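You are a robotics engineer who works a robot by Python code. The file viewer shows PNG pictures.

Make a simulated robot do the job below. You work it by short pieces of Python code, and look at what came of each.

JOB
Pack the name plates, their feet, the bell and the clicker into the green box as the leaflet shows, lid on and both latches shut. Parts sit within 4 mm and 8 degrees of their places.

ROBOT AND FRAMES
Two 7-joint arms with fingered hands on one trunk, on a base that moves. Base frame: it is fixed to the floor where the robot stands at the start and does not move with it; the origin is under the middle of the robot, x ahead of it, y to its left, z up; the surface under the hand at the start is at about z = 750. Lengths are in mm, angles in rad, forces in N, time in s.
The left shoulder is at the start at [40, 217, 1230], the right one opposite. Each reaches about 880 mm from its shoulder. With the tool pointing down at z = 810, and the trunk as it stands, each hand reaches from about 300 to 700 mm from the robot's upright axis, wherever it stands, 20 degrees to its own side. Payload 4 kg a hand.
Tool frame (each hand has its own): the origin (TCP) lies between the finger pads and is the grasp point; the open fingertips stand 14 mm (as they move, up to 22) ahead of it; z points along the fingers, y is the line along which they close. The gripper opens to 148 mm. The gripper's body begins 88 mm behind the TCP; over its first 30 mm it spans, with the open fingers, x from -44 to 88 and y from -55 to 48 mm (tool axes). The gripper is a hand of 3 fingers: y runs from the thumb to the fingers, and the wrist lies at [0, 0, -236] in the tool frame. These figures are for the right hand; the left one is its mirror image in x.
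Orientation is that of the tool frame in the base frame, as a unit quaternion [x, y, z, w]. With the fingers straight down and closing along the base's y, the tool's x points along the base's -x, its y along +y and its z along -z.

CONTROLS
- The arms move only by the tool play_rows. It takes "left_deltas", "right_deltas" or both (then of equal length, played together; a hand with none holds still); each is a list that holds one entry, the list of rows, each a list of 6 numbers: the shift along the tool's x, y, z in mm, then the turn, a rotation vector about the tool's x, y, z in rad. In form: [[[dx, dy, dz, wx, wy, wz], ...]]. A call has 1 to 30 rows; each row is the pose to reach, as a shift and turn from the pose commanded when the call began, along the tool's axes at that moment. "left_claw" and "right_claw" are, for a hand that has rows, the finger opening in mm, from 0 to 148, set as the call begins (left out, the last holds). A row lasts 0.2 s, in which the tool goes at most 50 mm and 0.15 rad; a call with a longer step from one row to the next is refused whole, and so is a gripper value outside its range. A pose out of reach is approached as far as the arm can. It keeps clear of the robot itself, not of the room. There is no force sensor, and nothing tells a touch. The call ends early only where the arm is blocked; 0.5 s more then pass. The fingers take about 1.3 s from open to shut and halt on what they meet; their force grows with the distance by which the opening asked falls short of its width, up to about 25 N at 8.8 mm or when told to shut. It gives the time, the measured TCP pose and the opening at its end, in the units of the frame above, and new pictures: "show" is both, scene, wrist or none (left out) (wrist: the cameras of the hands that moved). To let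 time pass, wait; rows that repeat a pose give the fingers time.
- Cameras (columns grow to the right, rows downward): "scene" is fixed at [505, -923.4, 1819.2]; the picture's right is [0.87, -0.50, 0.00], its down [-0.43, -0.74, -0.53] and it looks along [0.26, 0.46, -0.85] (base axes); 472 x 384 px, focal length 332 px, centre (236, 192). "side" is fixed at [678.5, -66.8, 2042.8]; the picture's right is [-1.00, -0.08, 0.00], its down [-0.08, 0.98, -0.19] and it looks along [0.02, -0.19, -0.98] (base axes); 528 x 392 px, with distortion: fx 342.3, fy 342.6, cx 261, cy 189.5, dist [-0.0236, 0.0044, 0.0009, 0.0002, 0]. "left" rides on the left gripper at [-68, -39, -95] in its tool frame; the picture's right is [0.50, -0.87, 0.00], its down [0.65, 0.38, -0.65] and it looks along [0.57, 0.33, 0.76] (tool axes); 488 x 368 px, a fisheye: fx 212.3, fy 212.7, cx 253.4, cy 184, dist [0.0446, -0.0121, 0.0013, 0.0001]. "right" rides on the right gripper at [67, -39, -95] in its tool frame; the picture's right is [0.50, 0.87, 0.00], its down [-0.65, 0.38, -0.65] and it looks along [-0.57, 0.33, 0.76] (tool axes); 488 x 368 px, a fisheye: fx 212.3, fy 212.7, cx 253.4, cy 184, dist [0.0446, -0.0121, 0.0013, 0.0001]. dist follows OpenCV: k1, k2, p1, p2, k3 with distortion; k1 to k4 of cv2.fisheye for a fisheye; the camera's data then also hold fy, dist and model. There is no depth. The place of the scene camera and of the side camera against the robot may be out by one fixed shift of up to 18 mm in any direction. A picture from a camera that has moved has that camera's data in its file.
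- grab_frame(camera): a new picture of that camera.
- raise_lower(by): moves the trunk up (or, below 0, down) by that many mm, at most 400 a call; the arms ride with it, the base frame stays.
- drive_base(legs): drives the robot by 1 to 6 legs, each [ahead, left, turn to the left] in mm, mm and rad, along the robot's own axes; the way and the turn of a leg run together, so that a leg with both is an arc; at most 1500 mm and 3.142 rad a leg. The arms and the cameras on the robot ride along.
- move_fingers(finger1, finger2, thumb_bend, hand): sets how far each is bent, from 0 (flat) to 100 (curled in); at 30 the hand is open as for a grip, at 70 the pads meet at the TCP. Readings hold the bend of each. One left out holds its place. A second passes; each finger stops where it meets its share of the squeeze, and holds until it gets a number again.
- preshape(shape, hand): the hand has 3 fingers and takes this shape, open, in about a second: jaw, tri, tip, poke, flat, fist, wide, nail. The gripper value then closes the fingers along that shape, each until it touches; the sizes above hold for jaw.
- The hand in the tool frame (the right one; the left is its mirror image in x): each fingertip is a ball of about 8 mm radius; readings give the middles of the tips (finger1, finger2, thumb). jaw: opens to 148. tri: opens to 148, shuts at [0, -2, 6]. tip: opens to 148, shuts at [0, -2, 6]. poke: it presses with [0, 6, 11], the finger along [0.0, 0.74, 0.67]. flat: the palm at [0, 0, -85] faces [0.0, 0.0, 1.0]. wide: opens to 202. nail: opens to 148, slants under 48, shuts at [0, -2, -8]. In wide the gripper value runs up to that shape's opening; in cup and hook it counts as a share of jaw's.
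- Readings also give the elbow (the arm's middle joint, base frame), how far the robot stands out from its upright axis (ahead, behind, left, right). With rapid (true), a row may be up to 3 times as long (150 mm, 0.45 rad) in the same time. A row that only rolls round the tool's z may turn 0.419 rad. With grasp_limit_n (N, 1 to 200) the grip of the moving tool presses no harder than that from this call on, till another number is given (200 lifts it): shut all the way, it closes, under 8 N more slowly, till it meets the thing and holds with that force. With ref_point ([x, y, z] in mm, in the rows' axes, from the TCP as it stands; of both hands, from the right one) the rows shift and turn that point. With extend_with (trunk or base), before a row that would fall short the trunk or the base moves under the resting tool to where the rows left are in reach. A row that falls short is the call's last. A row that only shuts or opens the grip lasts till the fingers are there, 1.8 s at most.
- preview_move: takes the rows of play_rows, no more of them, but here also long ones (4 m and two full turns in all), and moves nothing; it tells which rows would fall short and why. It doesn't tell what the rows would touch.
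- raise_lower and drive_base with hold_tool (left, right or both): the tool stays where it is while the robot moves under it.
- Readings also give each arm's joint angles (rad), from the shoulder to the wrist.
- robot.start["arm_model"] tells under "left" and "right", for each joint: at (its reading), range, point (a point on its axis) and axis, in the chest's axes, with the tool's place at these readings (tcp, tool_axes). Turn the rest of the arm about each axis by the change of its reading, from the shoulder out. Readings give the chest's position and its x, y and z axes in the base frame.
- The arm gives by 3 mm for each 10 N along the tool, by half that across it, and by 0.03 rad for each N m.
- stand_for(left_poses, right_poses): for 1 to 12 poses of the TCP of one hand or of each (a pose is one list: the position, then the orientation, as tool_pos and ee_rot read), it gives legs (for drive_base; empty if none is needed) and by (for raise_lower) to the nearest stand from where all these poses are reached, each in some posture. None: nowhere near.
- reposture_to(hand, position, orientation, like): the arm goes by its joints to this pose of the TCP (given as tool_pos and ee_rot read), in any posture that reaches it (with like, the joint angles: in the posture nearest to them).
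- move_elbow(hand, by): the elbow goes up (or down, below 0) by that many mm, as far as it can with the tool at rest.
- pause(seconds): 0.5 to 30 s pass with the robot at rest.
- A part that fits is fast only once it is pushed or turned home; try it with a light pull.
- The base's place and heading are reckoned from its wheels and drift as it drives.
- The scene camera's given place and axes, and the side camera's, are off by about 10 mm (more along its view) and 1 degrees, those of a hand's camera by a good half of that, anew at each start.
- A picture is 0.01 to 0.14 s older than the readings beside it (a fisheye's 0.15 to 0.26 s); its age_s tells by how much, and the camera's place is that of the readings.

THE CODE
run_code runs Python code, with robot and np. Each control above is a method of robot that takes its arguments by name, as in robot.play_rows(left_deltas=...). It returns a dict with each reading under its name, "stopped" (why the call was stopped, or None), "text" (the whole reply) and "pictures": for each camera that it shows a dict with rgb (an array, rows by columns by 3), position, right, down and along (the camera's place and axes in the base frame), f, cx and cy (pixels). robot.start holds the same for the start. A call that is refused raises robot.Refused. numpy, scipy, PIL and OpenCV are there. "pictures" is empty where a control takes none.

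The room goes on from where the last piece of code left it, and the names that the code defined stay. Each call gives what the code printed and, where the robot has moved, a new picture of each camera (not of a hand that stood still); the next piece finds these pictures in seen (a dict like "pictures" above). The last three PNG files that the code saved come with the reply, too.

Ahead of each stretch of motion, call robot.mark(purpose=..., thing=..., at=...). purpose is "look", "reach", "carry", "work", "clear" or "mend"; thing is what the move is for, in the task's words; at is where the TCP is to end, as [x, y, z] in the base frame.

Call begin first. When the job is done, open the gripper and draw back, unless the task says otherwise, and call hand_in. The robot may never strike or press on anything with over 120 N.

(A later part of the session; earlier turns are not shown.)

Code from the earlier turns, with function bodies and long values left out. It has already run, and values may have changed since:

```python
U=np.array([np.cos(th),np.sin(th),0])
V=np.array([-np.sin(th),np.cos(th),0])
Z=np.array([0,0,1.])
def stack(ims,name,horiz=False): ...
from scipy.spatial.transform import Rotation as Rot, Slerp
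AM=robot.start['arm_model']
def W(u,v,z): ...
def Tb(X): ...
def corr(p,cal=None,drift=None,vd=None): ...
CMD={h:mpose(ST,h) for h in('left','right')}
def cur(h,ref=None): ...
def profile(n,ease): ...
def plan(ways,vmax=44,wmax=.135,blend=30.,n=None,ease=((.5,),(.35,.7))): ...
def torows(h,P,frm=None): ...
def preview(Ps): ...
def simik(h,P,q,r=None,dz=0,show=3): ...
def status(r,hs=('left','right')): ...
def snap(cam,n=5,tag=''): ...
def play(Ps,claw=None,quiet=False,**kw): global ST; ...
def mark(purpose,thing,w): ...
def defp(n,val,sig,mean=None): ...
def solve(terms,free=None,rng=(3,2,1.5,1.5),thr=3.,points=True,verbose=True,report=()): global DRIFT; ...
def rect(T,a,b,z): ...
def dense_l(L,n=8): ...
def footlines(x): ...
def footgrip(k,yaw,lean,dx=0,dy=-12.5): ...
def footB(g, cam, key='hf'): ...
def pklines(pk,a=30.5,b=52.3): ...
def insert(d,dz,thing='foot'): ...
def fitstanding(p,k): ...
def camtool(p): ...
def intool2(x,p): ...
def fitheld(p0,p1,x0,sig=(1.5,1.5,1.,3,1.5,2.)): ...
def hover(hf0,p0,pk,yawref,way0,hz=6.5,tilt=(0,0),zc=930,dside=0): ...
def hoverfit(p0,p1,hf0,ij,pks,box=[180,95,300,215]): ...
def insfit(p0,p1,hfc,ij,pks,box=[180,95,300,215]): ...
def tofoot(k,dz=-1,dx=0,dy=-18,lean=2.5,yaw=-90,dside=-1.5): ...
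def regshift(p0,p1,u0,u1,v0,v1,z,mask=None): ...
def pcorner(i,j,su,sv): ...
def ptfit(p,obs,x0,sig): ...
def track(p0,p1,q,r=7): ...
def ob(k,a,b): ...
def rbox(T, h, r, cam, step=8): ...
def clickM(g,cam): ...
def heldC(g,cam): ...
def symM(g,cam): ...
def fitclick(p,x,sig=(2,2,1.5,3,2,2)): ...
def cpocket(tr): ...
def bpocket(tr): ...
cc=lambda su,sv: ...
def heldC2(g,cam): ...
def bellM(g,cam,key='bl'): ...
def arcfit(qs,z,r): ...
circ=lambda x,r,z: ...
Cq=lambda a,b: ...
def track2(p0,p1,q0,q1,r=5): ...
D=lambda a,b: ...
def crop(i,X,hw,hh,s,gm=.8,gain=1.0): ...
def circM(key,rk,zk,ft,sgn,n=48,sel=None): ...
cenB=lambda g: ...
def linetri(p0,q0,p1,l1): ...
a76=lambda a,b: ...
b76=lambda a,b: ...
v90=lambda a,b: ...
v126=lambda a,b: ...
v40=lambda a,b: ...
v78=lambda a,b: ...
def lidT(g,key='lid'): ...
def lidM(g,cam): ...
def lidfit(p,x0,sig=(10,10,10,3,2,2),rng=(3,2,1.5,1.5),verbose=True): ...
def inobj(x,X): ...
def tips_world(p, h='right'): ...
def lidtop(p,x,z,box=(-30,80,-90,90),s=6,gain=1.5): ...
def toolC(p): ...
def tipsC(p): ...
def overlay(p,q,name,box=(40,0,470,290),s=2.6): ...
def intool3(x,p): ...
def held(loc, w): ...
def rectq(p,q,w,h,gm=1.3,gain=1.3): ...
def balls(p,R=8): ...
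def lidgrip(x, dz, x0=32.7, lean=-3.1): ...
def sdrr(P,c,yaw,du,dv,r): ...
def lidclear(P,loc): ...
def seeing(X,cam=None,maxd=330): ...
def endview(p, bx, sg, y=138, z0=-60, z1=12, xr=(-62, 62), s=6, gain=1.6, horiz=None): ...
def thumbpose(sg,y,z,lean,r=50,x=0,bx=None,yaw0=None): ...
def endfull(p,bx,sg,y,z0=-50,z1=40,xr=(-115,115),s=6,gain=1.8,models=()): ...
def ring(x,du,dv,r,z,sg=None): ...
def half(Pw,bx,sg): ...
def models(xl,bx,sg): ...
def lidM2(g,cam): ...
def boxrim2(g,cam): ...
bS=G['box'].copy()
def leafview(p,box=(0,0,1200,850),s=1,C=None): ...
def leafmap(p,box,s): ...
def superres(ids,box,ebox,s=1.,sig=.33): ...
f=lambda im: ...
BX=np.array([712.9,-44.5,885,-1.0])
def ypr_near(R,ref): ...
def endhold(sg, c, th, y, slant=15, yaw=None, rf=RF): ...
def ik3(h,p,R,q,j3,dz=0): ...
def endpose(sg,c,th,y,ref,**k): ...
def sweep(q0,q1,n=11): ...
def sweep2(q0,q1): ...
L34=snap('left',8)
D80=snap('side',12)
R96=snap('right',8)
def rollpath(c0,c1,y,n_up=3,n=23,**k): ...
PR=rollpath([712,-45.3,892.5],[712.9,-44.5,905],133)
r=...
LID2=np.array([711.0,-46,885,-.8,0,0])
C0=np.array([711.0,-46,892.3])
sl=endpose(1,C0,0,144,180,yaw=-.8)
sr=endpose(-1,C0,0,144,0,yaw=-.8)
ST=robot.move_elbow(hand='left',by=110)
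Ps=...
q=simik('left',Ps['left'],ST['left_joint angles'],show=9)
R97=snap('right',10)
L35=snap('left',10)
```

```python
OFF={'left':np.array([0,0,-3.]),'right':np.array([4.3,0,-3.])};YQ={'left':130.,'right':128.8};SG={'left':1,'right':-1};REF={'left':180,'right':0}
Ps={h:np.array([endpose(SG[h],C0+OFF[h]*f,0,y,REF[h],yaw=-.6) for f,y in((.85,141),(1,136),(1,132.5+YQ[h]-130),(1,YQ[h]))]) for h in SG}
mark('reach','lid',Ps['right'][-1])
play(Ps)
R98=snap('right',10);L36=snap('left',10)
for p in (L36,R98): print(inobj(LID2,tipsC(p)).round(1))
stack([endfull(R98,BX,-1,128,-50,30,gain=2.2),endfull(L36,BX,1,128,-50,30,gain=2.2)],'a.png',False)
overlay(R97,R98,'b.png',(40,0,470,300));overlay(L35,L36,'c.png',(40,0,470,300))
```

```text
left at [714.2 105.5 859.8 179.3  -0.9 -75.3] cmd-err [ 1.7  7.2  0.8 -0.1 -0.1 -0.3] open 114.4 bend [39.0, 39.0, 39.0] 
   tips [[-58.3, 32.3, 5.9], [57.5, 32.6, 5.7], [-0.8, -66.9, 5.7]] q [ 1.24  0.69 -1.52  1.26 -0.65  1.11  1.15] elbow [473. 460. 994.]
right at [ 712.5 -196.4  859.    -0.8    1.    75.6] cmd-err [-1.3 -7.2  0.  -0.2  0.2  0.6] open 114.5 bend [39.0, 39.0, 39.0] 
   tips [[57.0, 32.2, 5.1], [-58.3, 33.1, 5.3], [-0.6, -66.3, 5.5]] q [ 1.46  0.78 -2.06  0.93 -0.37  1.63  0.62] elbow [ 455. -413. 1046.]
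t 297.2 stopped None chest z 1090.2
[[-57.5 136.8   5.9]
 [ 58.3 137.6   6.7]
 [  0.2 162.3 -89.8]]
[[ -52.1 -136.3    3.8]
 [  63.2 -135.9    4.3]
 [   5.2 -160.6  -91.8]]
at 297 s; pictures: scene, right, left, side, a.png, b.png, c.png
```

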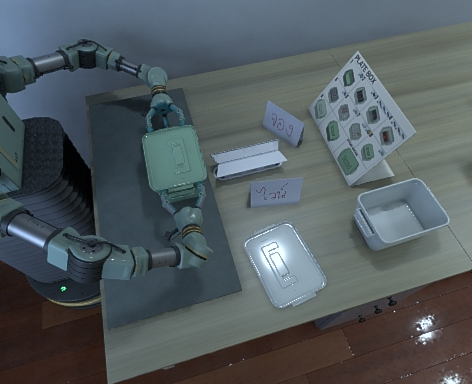

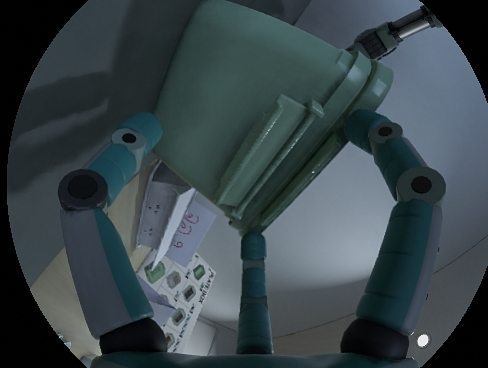

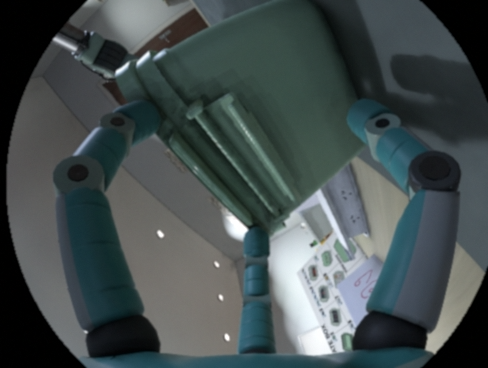

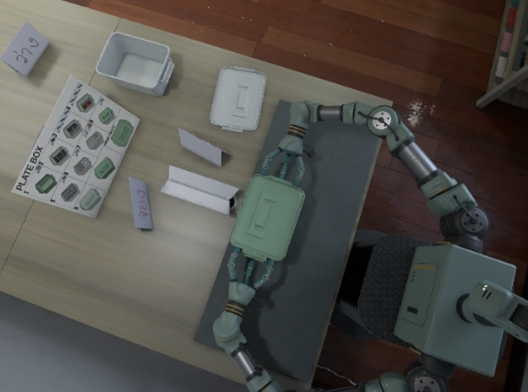

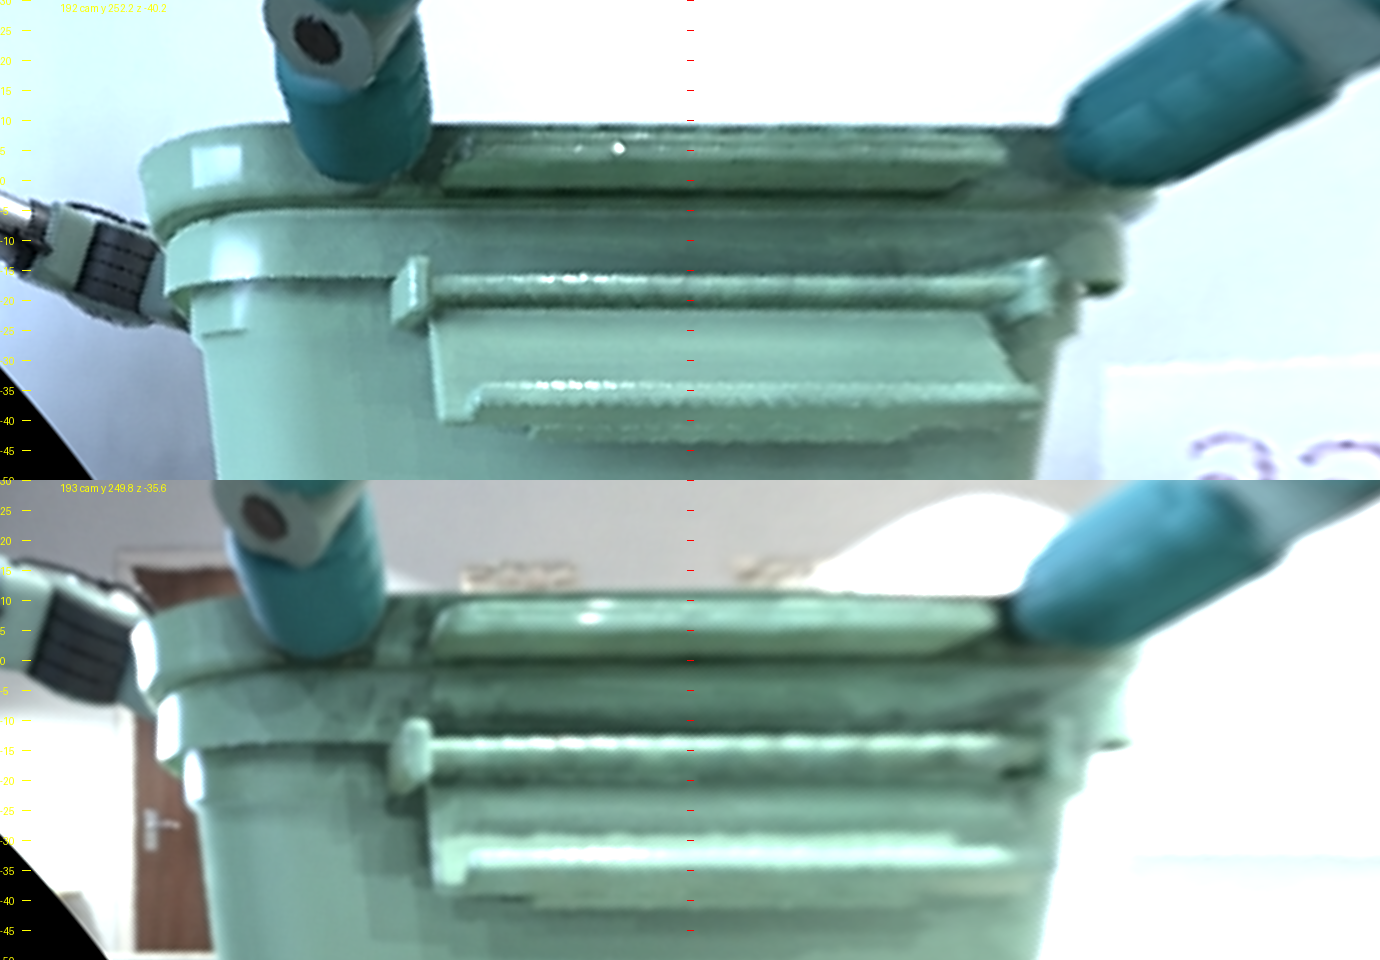

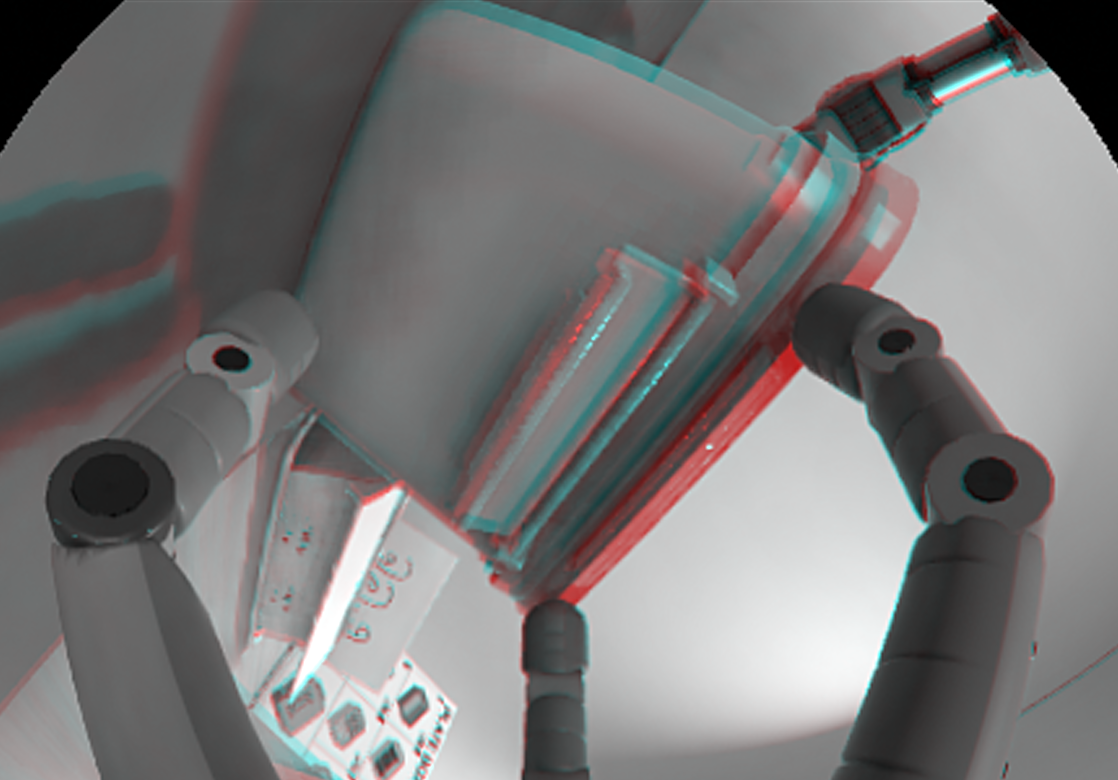

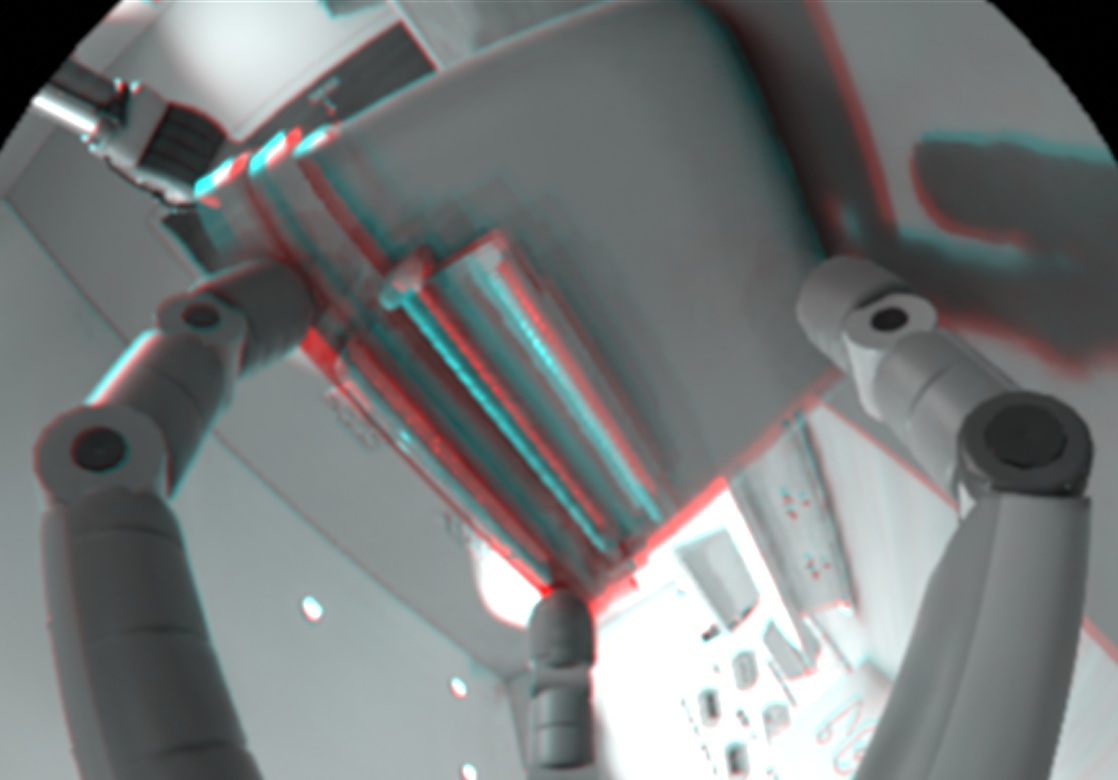

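```python
B0_={h:(CMD[h][0].copy(),CMD[h][1].copy()) for h in SG};CC=W(*(C0+[2,0,-3]));AX=Rot.from_rotvec(Z*np.radians(-.6)).apply(V)
def both(d,th,relax=0.,extra=None,refs=None):
    # rigid motion of both hands: roll th (near edge down) about the contact axis, then shift d (table frame)
    Q=Rot.from_rotvec(-AX*np.radians(th)).as_matrix()
    if extra is not None: Q=Rot.from_rotvec(np.radians(extra[0])*Z+np.radians(extra[1])*U+np.radians(extra[2])*V).as_matrix()@Q
    out={}
    for h in SG:
        p,R=B0_[h];p=p+SG[h]*relax*AX;p=CC+Q@(p-CC)+U*d[0]+V*d[1]+Z*d[2];out[h]=np.r_[Tb(p),ypr_near(Q@R,REF[h]-SG[h]*th)]
    return out
def rows(L): return {h:np.array([a[h] for a in L]) for h in SG}
Ps=rows([both([0,0,z],0,rx) for z,rx in((4,.5),(13,1),(24,1),(31,1))])
mark('carry','lid',both([0,0,18],180,1)['right'])
play(Ps)
R99=snap('right',8);L37=snap('left',8)
overlay(R98,R99,'b.png',(40,0,470,300));overlay(L36,L37,'c.png',(40,0,470,300))
```

```text
left at [713.2 106.1 890.5 179.   -1.1 -75.5] cmd-err [ 0.7  6.8  0.5 -0.4 -0.3 -0.5] open 117.5 bend [39.0, 39.0, 39.0] 
   tips [[-57.4, 32.9, 5.9], [56.9, 32.9, 5.9], [-0.8, -66.9, 5.7]] q [ 1.29  0.71 -1.53  1.31 -0.65  1.1   1.22] elbow [ 473.  467. 1009.]
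right at [ 713.6 -196.6  890.6   -0.8    0.7   75.5] cmd-err [-0.2 -6.5  0.6 -0.2 -0.1  0.6] open 116.4 bend [39.0, 38.0, 39.0] 
   tips [[56.1, 33.3, 6.2], [-58.3, 33.1, 5.3], [-0.6, -66.3, 5.5]] q [ 1.56  0.8  -2.11  1.   -0.34  1.61  0.66] elbow [ 451. -423. 1067.]
t 298.7 stopped None chest z 1087.8
at 299 s; pictures: scene, right, left, side, b.png, c.png
```

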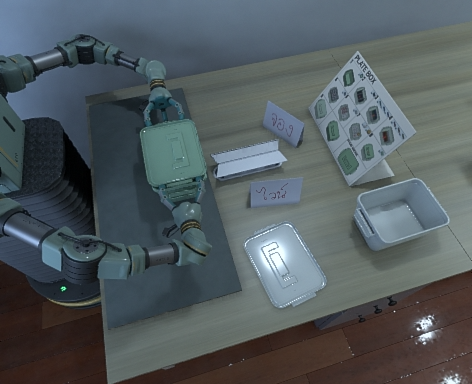

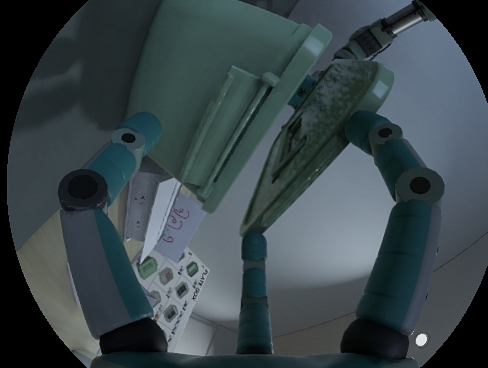

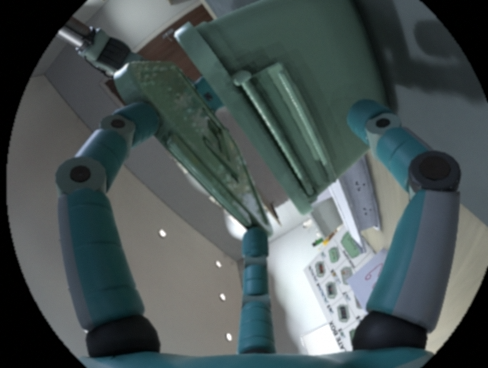

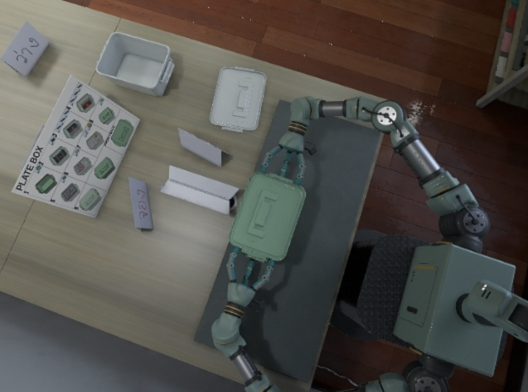

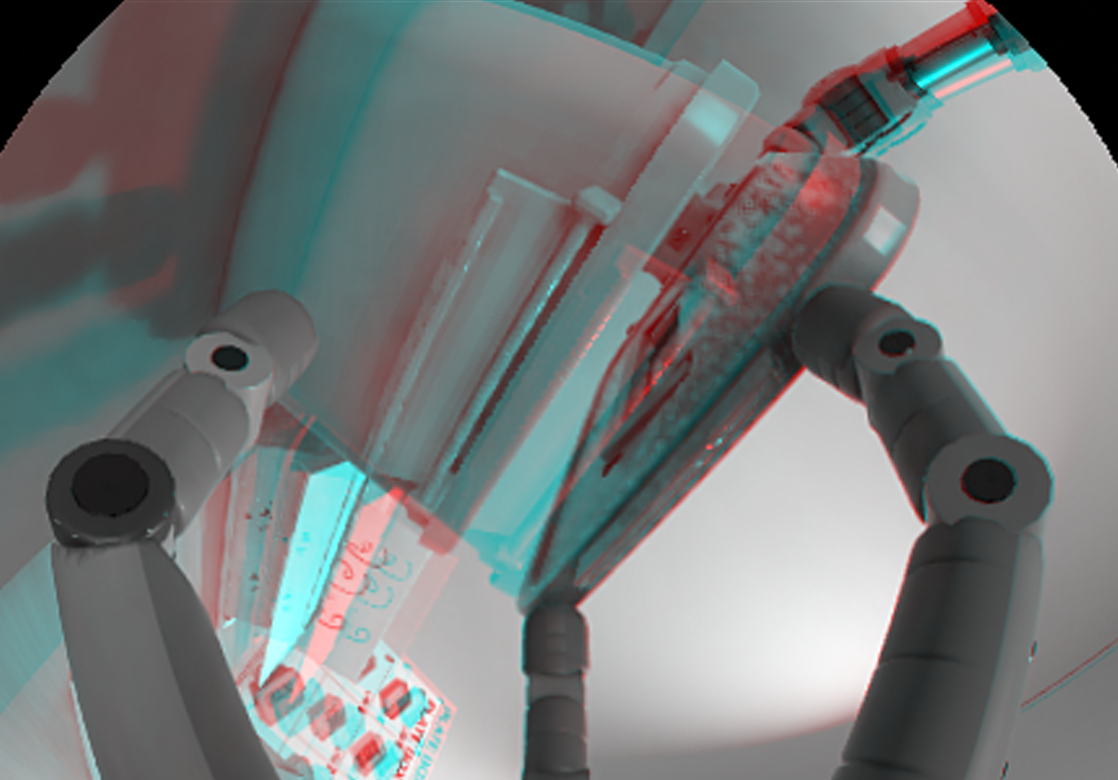

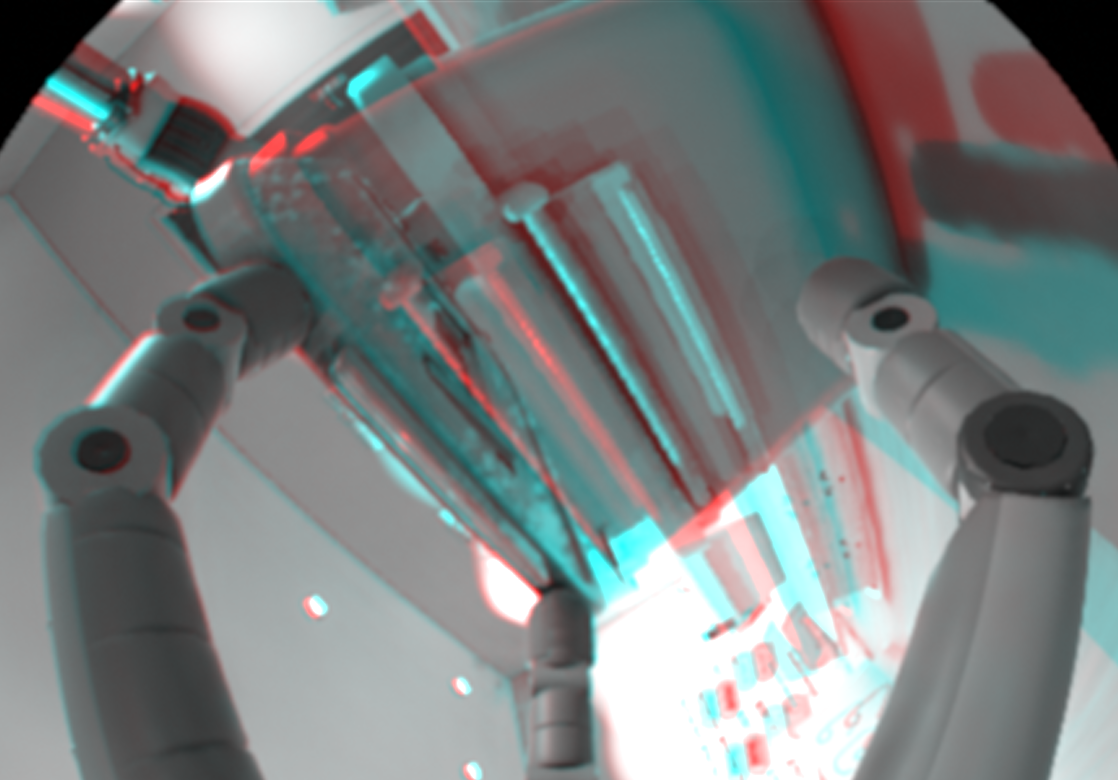

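```python
wv=profile(24,((.45,.8),(.35,.7)));th=180*np.cumsum(wv)/wv.sum();print(np.radians(np.diff(th)).max())
t=th/180;dz=31*(1-t)+20*t+92*np.sin(np.radians(th))**.85;dz[-1]=20
print(np.round(892.3+dz-885-97*np.sin(np.radians(th))-7.5*np.abs(np.cos(np.radians(th)))))
Ps=rows([both([0.3*k,1.3*k,z],a,1) for a,z,k in zip(th,dz,t)])
for h in SG:
    print(h,np.linalg.norm(np.diff(Ps[h][:,:3],axis=0),axis=1).max());simik(h,Ps[h],ST[h+'_joint angles'],show=8)
r=preview(Ps)
if 'every row is in reach' in r['text']:
    play(Ps)
    R100=snap('right',10);L38=snap('left',10);D81=snap('side',10)
    stack([endfull(R100,BX,-1,128,-50,45,gain=1.6),endfull(L38,BX,1,128,-50,45,gain=1.6)],'a.png',False)
```

```text
0.14087859433138117
[33. 34. 34. 33. 32. 31. 29. 28. 28. 27. 27. 28. 26. 25. 25. 25. 25. 25. 25. 25. 25. 24. 22. 20.]
left 14.145233676746324
Traceback (most recent call last):
  File "code209", line 6, in <module>
    print(h,np.linalg.norm(np.diff(Ps[h][:,:3],axis=0),axis=1).max());simik(h,Ps[h],ST[h+'_joint angles'],show=8)
                                                                      ~~~~~^^^^^^^^^^^^^^^^^^^^^^^^^^^^^^^^^^^^^^
  File "code14", line 16, in simik
    p,R,J=jac(h,q);e=np.r_[pt-p,Rot.from_matrix(Rg@R.T).as_rotvec()*200]
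          ~~~^^^^^
  File "code28", line 8, in jac
    p=np.array(m['point'][i]);ps.append(R@p+t);ax.append(R@AX[h][i]);Ri=rotm(AX[h][i],q[i]-m['at'][i]);t=R@(p-Ri@p)+t;R=R@Ri
                                                           ~~^^^
IndexError: only integers, slices (`:`), ellipsis (`...`), numpy.newaxis (`None`) and integer or boolean arrays are valid indices
at 299 s; pictures: none, as the robot has not moved
```

```python
RAX=AX.copy()
AX={h:[np.array(a)/np.linalg.norm(a) for a in AM[h]['axis']] for h in AM}
def both(d,th,relax=0.,extra=None):
    Q=Rot.from_rotvec(-RAX*np.radians(th)).as_matrix()
    if extra is not None: Q=Rot.from_rotvec(np.radians(extra[0])*Z+np.radians(extra[1])*U+np.radians(extra[2])*V).as_matrix()@Q
    out={}
    for h in SG:
        p,R=B0_[h];p=p+SG[h]*relax*RAX;p=CC+Q@(p-CC)+U*d[0]+V*d[1]+Z*d[2];out[h]=np.r_[Tb(p),ypr_near(Q@R,REF[h]-SG[h]*th)]
    return out
mine={'c_','Rc','P','L','A','B','C','f','t','rows','half','ring','models','held','balls','both','OFF','SG','REF','CC','C0','OUT','LC','MNT','PR','RF','BP','BA','BX','th','dz','wv','YQ','B0_','up','dn','now','want','tg','sheet','tiles','ids','c','w','d','a','b','e','el','q','s','r','p','R','Q','x','Sx','Dx','LOC','fr','terms','ims','im','sl','sr','overlay','sweep','seeing','inobj','sdrr'}
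import dis,types
for n,fn in list(globals().items()):
    if isinstance(fn,types.FunctionType) and fn.__code__.co_filename.startswith('code') and int(fn.__code__.co_filename[4:])<170:
        def gl(co):
            s_={i.argval for i in dis.get_instructions(co) if i.opname=='LOAD_GLOBAL'}
            for k in co.co_consts:
                if isinstance(k,types.CodeType): s_|=gl(k)
            return s_
        u_=gl(fn.__code__)&mine
        if u_: print(n,fn.__code__.co_filename,u_)
for h in SG:
    print(h,np.linalg.norm(np.diff(Ps[h][:,:3],axis=0),axis=1).max());simik(h,Ps[h],ST[h+'_joint angles'],show=8)
r=preview(Ps)
```

```text
cc code128 {'d'}
arcfit code135 {'c'}
toolC code161 {'MNT'}
left 14.145233676746324
0 [714.  99. 899. 177.   0. -75.] [ 1.31  0.7  -1.52  1.32 -0.66  1.06  1.21] elbow [ 476.  466. 1010.] err 0.0
8 [742. 100. 988. 126.  19. -82.] [ 1.2   0.75 -1.19  1.51 -0.78  0.78  0.49] elbow [457. 484. 993.] err 0.0
16 [ 739.  100. 1003.   61.   19.  -98.] [ 0.9   0.59 -0.75  1.42 -0.88  0.99 -0.78] elbow [446. 443. 910.] err 0.0
23 [ 717.  101.  940.   -1.   -1. -105.] [ 0.82  0.44 -0.64  1.12 -1.02  1.49 -1.98] elbow [448. 395. 874.] err 0.0
right 14.66476676372408
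0 [ 716. -190.  899.    2.    2.   75.] [ 1.56  0.8  -2.1   1.   -0.34  1.58  0.63] elbow [ 453. -421. 1071.] err 0.0
8 [ 740. -190.  992.   53.   21.   81.] [ 1.53  0.96 -1.75  1.24 -0.28  1.22 -0.13] elbow [ 412. -460. 1074.] err 0.0
16 [ 733. -189. 1006.  118.   21.   98.] [ 1.22  0.92 -1.35  1.17 -0.31  1.38 -1.33] elbow [ 411. -451. 1011.] err 0.0
23 [ 709. -189.  940.  179.    1.  105.] [ 1.05  0.73 -1.19  0.82 -0.65  1.93 -2.45] elbow [ 439. -400.  955.] err 0.0
every row is in reach
left fingertips at the last pose, as now bent (base frame): [[772.0, -103.0, 910.0], [661.0, -74.0, 910.0], [723.0, -64.0, 1006.0]]
right fingertips at the last pose, as now bent (base frame): [[701.0, -355.0, 909.0], [590.0, -326.0, 909.0], [640.0, -366.0, 1005.0]]
at 299 s; pictures: scene, side
```

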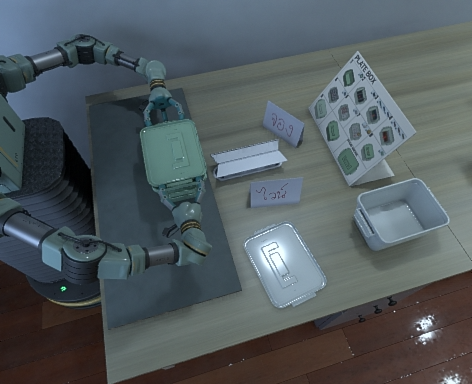

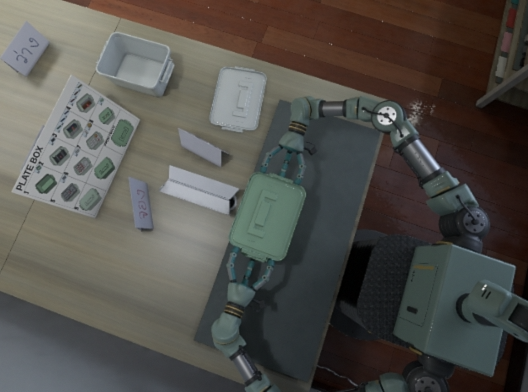

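```python
play(Ps)
R100=snap('right',10);L38=snap('left',10);D81=snap('side',10)
stack([endfull(R100,BX,-1,128,-50,45,gain=1.6),endfull(L38,BX,1,128,-50,45,gain=1.6)],'a.png',False)
for p in (L38,R100): print(inobj([*BX,0,0],tipsC(p)).round(1), inobj([*BX,0,0],corr(p)['position']).round(1))
```

```text
left at [ 717.2  106.8  941.1   -0.6   -1.1 -104.3] cmd-err [ 0.4  6.2  1.5 -0.   0.   0.7] open 115.3 bend [39.0, 39.0, 39.0] 
   tips [[-57.4, 32.9, 5.9], [56.9, 32.9, 5.9], [-0.8, -66.9, 5.7]] q [ 0.8   0.47 -0.63  1.15 -1.02  1.48 -1.97] elbow [444. 405. 875.]
right at [ 710.3 -194.2  940.5  179.     1.1  104.4] cmd-err [ 0.8 -5.5  0.9 -0.4  0.  -0.6] open 116.7 bend [39.0, 38.0, 39.0] 
   tips [[56.9, 32.7, 5.4], [-56.5, 32.8, 5.3], [-0.6, -66.3, 5.5]] q [ 1.04  0.75 -1.18  0.85 -0.66  1.91 -2.42] elbow [ 434. -405.  956.]
t 304.1 stopped None chest z 1089.6
[[ 58.6 138.   24.4]
 [-55.7 137.   24.3]
 [  1.8 162.7 120.9]] [ 64.1 252.8  66.6]
[[  57.6 -137.9   23. ]
 [ -55.8 -138.9   23.6]
 [   0.9 -162.9  119.3]] [  70.9 -252.3   67.6]
at 304 s; pictures: scene, right, left, side, a.png
```

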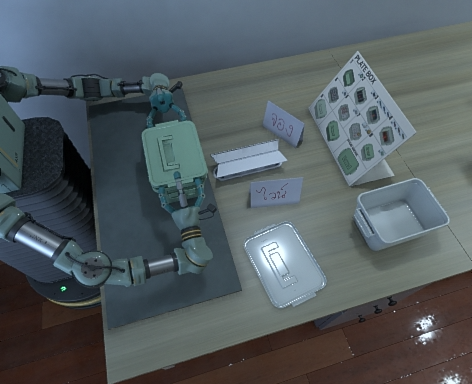

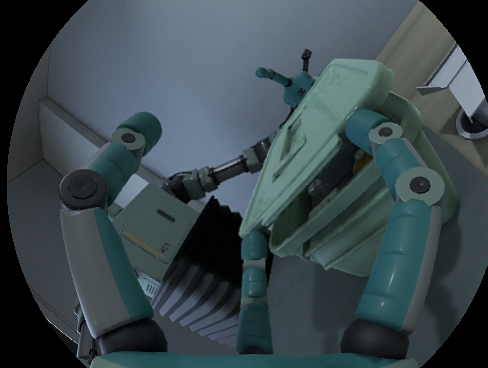

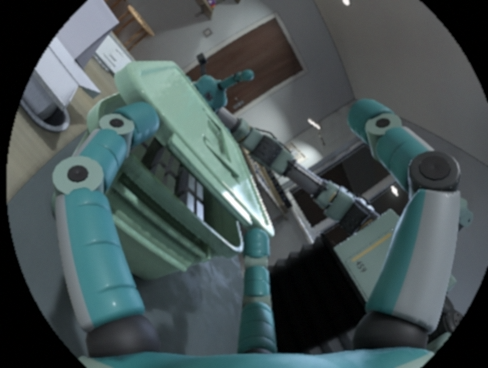

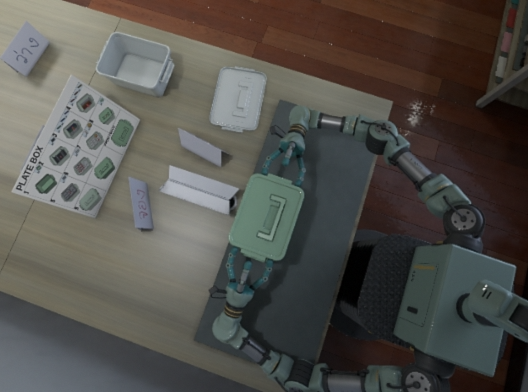

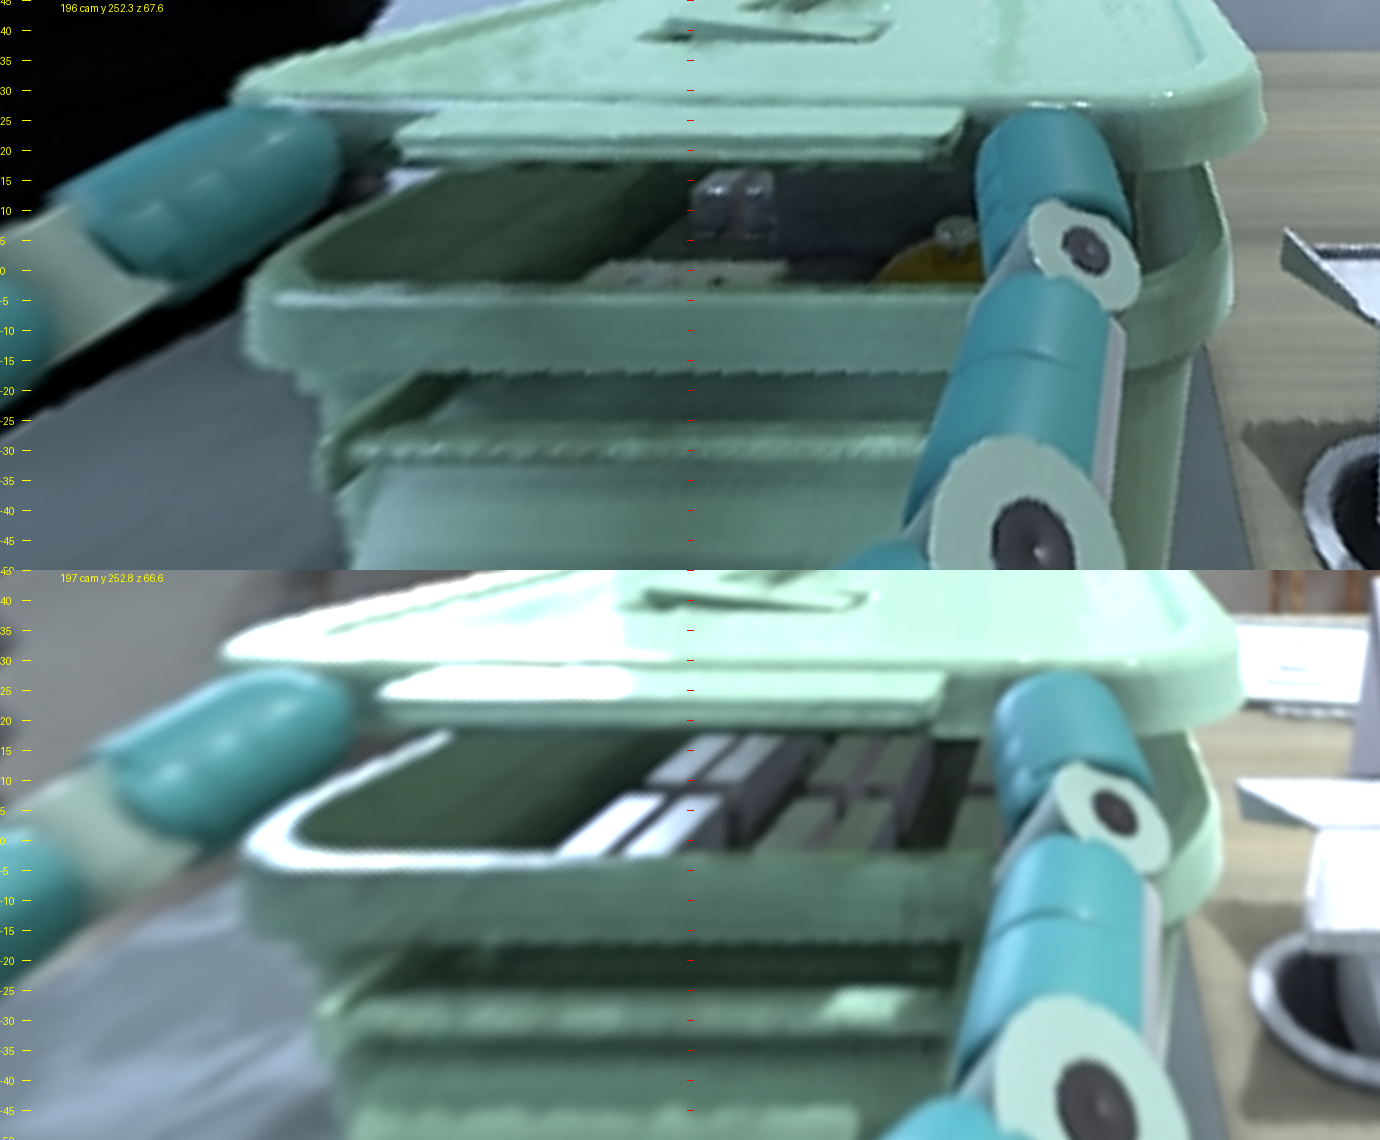

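```python
def lidat(dz,du=-1.4,dv=1.9,dyaw=-.62,relax=1,tu=-.25,tv=0): return both([du,dv,dz],180,relax,(dyaw,tu,tv))
Ps=rows([lidat(15,-.9,1.7,-.4),lidat(8),lidat(4)])
mark('carry','lid',lidat(-7)['right'])
play(Ps)
R101=snap('right',10);L39=snap('left',10)
stack([endfull(R101,BX,-1,128,-35,30,gain=1.4),endfull(L39,BX,1,128,-35,30,gain=1.4)],'a.png',False)
for p in (L39,R101): print(inobj([*BX,0,0],tipsC(p)).round(1), inobj([*BX,0,0],corr(p)['position']).round(1))
```

```text
left at [ 718.   107.   923.7   -1.4   -2.4 -104.3] cmd-err [ 1.4  5.7  0.7 -0.1 -0.2  0.9] open 116.9 bend [38.0, 39.0, 39.0] 
   tips [[-58.1, 33.9, 6.6], [57.0, 33.6, 5.8], [-0.8, -66.9, 5.7]] q [ 0.8   0.45 -0.65  1.09 -1.03  1.55 -2.04] elbow [445. 397. 876.]
right at [ 706.2 -193.9  924.3  178.3    2.2  104.3] cmd-err [-0.  -5.9  0.  -0.5 -0.  -0.5] open 114.9 bend [39.0, 38.0, 39.0] 
   tips [[57.3, 32.8, 4.7], [-58.1, 33.2, 5.9], [-0.6, -66.3, 5.5]] q [ 1.02  0.74 -1.17  0.85 -0.66  1.9  -2.44] elbow [ 430. -406.  948.]
t 305.5 stopped None chest z 1089.6
[[ 60.8 136.3   5.8]
 [-54.3 137.7   5.9]
 [  3.6 162.5 103.2]] [ 67.  251.9  49.1]
[[  54.  -137.8    7.7]
 [ -61.4 -136.2    8.6]
 [  -3.2 -161.   104.5]] [  65.8 -251.4   53.2]
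at 305 s; pictures: scene, right, left, side, a.png
```

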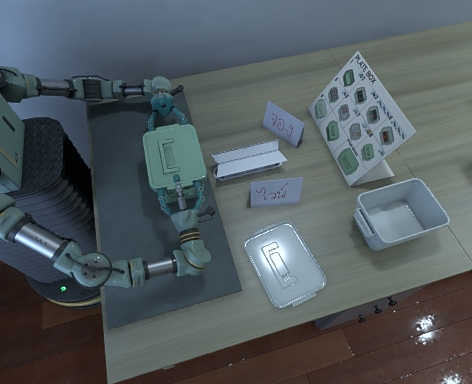

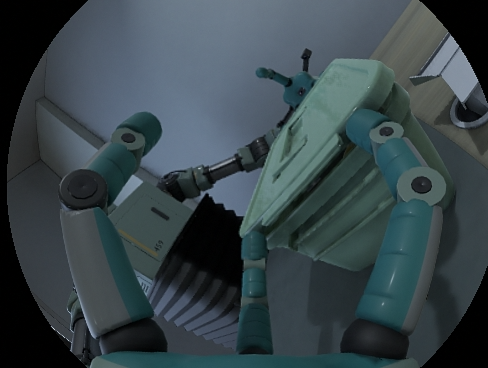

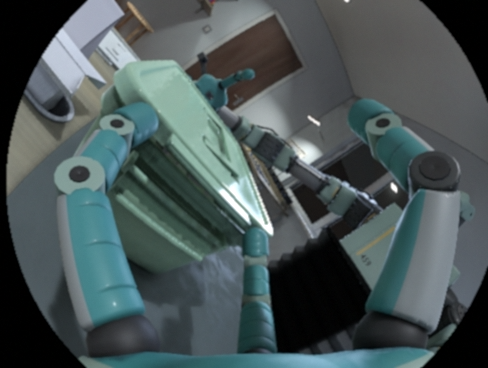

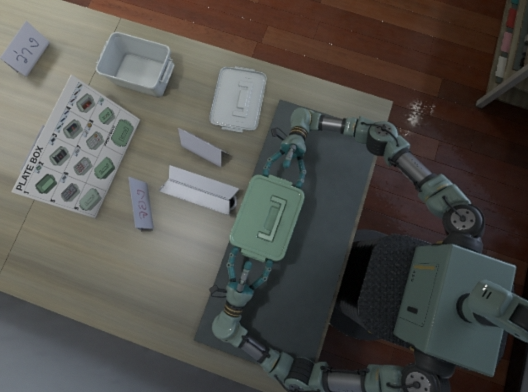

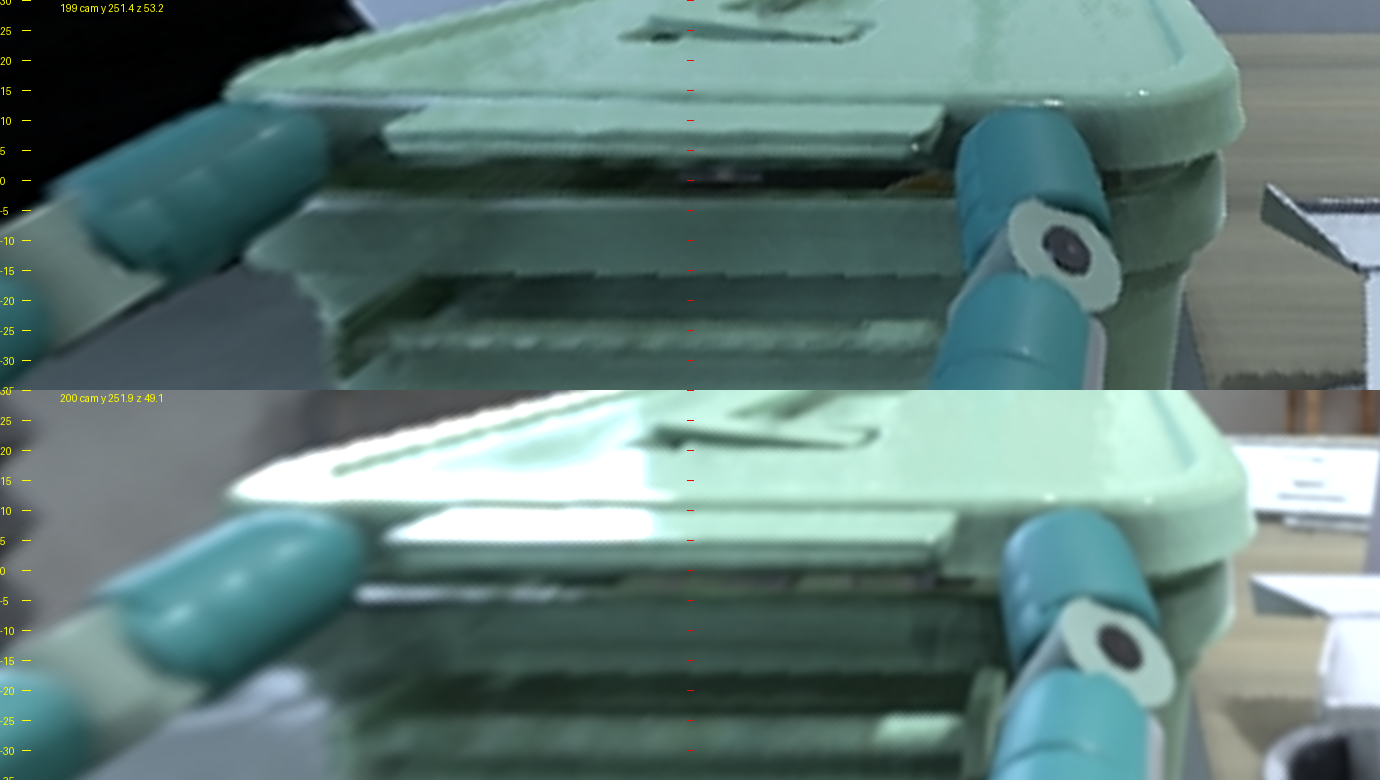

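```python
Ps=rows([lidat(z,dv=1.6,tu=-.15) for z in (1,-2.5,-5.5,-7.5)])
play(Ps)
R102=snap('right',10);L40=snap('left',10)
stack([endfull(R102,BX,-1,128,-35,30,gain=1.4),endfull(L40,BX,1,128,-35,30,gain=1.4)],'a.png',False)
for p in (L40,R102): print(inobj([*BX,0,0],tipsC(p)).round(1), inobj([*BX,0,0],corr(p)['position']).round(1))
```

```text
left at [ 718.4  106.9  911.9   -1.2   -2.1 -104.5] cmd-err [1.7 5.9 0.2 0.  0.1 0.6] open 115.2 bend [39.0, 39.0, 39.0] 
   tips [[-56.9, 32.7, 5.6], [57.7, 32.3, 6.2], [-0.8, -66.9, 5.7]] q [ 0.8   0.44 -0.65  1.05 -1.04  1.57 -2.08] elbow [445. 392. 875.]
right at [ 705.7 -194.   911.9  178.5    2.2  104.1] cmd-err [-0.5 -5.7 -0.6 -0.3 -0.1 -0.7] open 115.9 bend [38.0, 39.0, 39.0] 
   tips [[58.7, 32.1, 6.7], [-56.7, 33.3, 5.8], [-0.6, -66.3, 5.5]] q [ 1.    0.73 -1.17  0.81 -0.68  1.94 -2.48] elbow [ 432. -402.  941.]
t 306.9 stopped None chest z 1089.6
[[ 61.  138.1  -3. ]
 [-53.6 138.   -2.5]
 [  4.9 163.1  93.4]] [ 68.2 252.5  39.2]
[[  55.7 -136.9   -3.1]
 [ -59.7 -137.    -3.9]
 [  -3.2 -161.9   92.3]] [  65.8 -252.3   41.1]
at 307 s; pictures: scene, right, left, side, a.png
```

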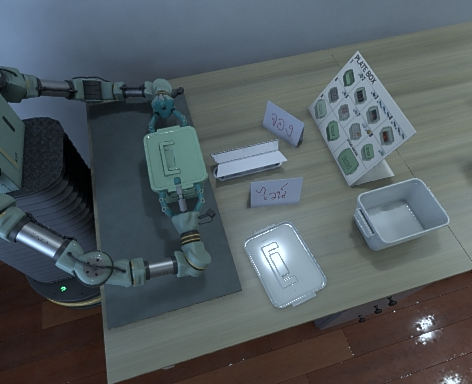

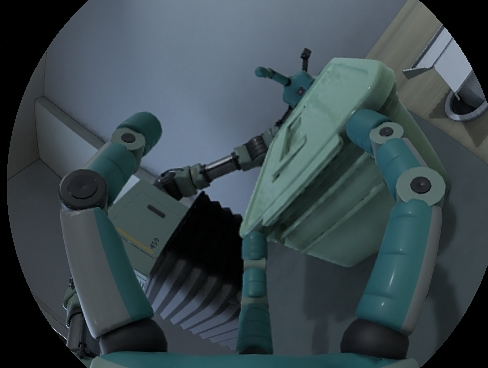

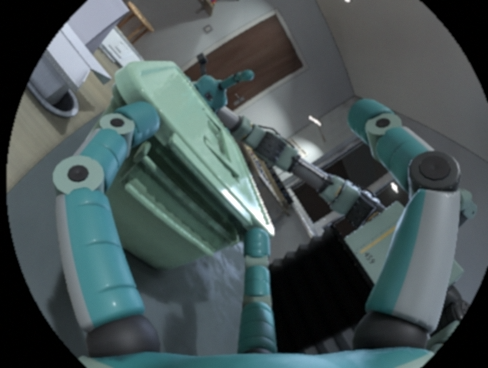

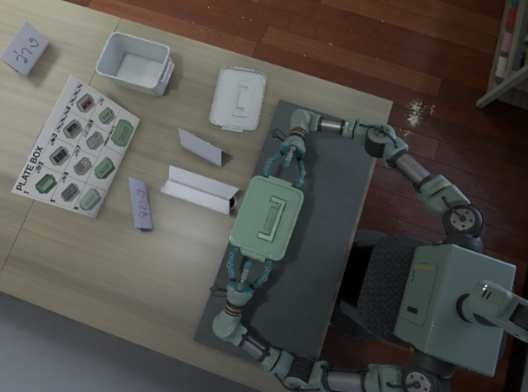

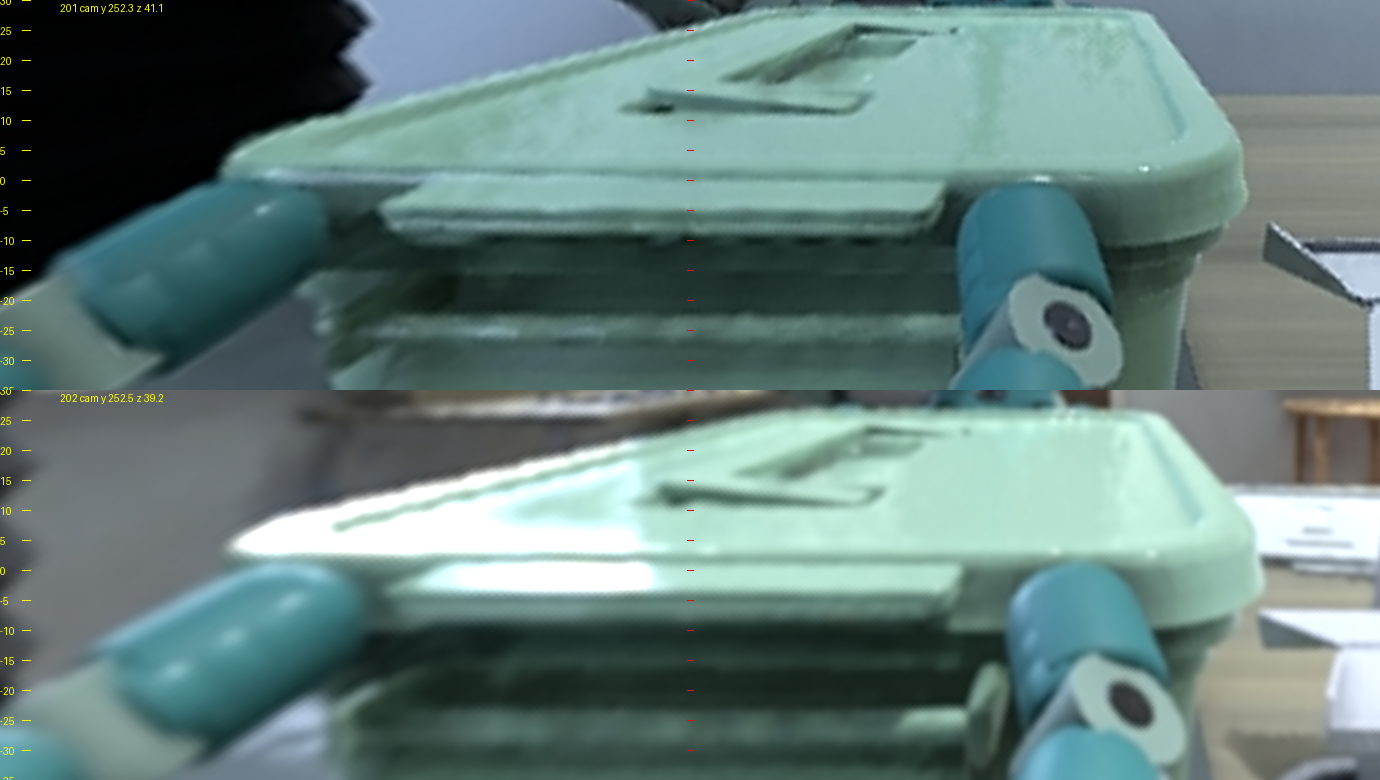

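```python
Ps=rows([lidat(z,dv=1.6,tu=tu) for z,tu in ((-10.5,-.4),(-13,-.5),(-14.5,-.5))])
mark('work','lid',Ps['right'][-1])
play(Ps)
R103=snap('right',10);L41=snap('left',10)
stack([endfull(R103,BX,-1,128,-35,30,gain=1.5),endfull(L41,BX,1,128,-35,30,gain=1.5)],'a.png',False)
for p in (L41,R103): print(inobj([*BX,0,0],tipsC(p)).round(1), inobj([*BX,0,0],corr(p)['position']).round(1))
```

```text
left at [ 716.5  107.3  905.4   -1.1   -2.1 -104.9] cmd-err [-0.2  6.2  1.5  0.1  0.1  0.6] open 115.2 bend [39.0, 39.0, 39.0] 
   tips [[-57.7, 31.1, 6.3], [57.7, 32.3, 6.2], [-0.8, -66.9, 5.7]] q [ 0.8   0.43 -0.66  1.03 -1.04  1.59 -2.11] elbow [446. 390. 870.]
right at [ 706.1 -195.3  907.7  178.7    2.3  104.1] cmd-err [-0.1 -7.1  1.3 -0.1  0.  -0.3] open 114.9 bend [39.0, 39.0, 39.0] 
   tips [[55.9, 31.7, 5.9], [-57.3, 30.0, 5.6], [-0.6, -66.3, 5.5]] q [ 1.    0.72 -1.18  0.79 -0.7   1.96 -2.51] elbow [ 434. -399.  945.]
t 308.1 stopped None chest z 1089.6
[[ 60.6 136.3  -7.8]
 [-54.8 136.7  -9. ]
 [  3.8 162.5  86.7]] [ 67.3 251.3  31.6]
[[  52.1 -137.    -8.4]
 [ -61.1 -137.4   -6.6]
 [  -4.3 -161.1   86.6]] [  64.9 -251.6   35.8]
at 308 s; pictures: scene, right, left, side, a.png
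```

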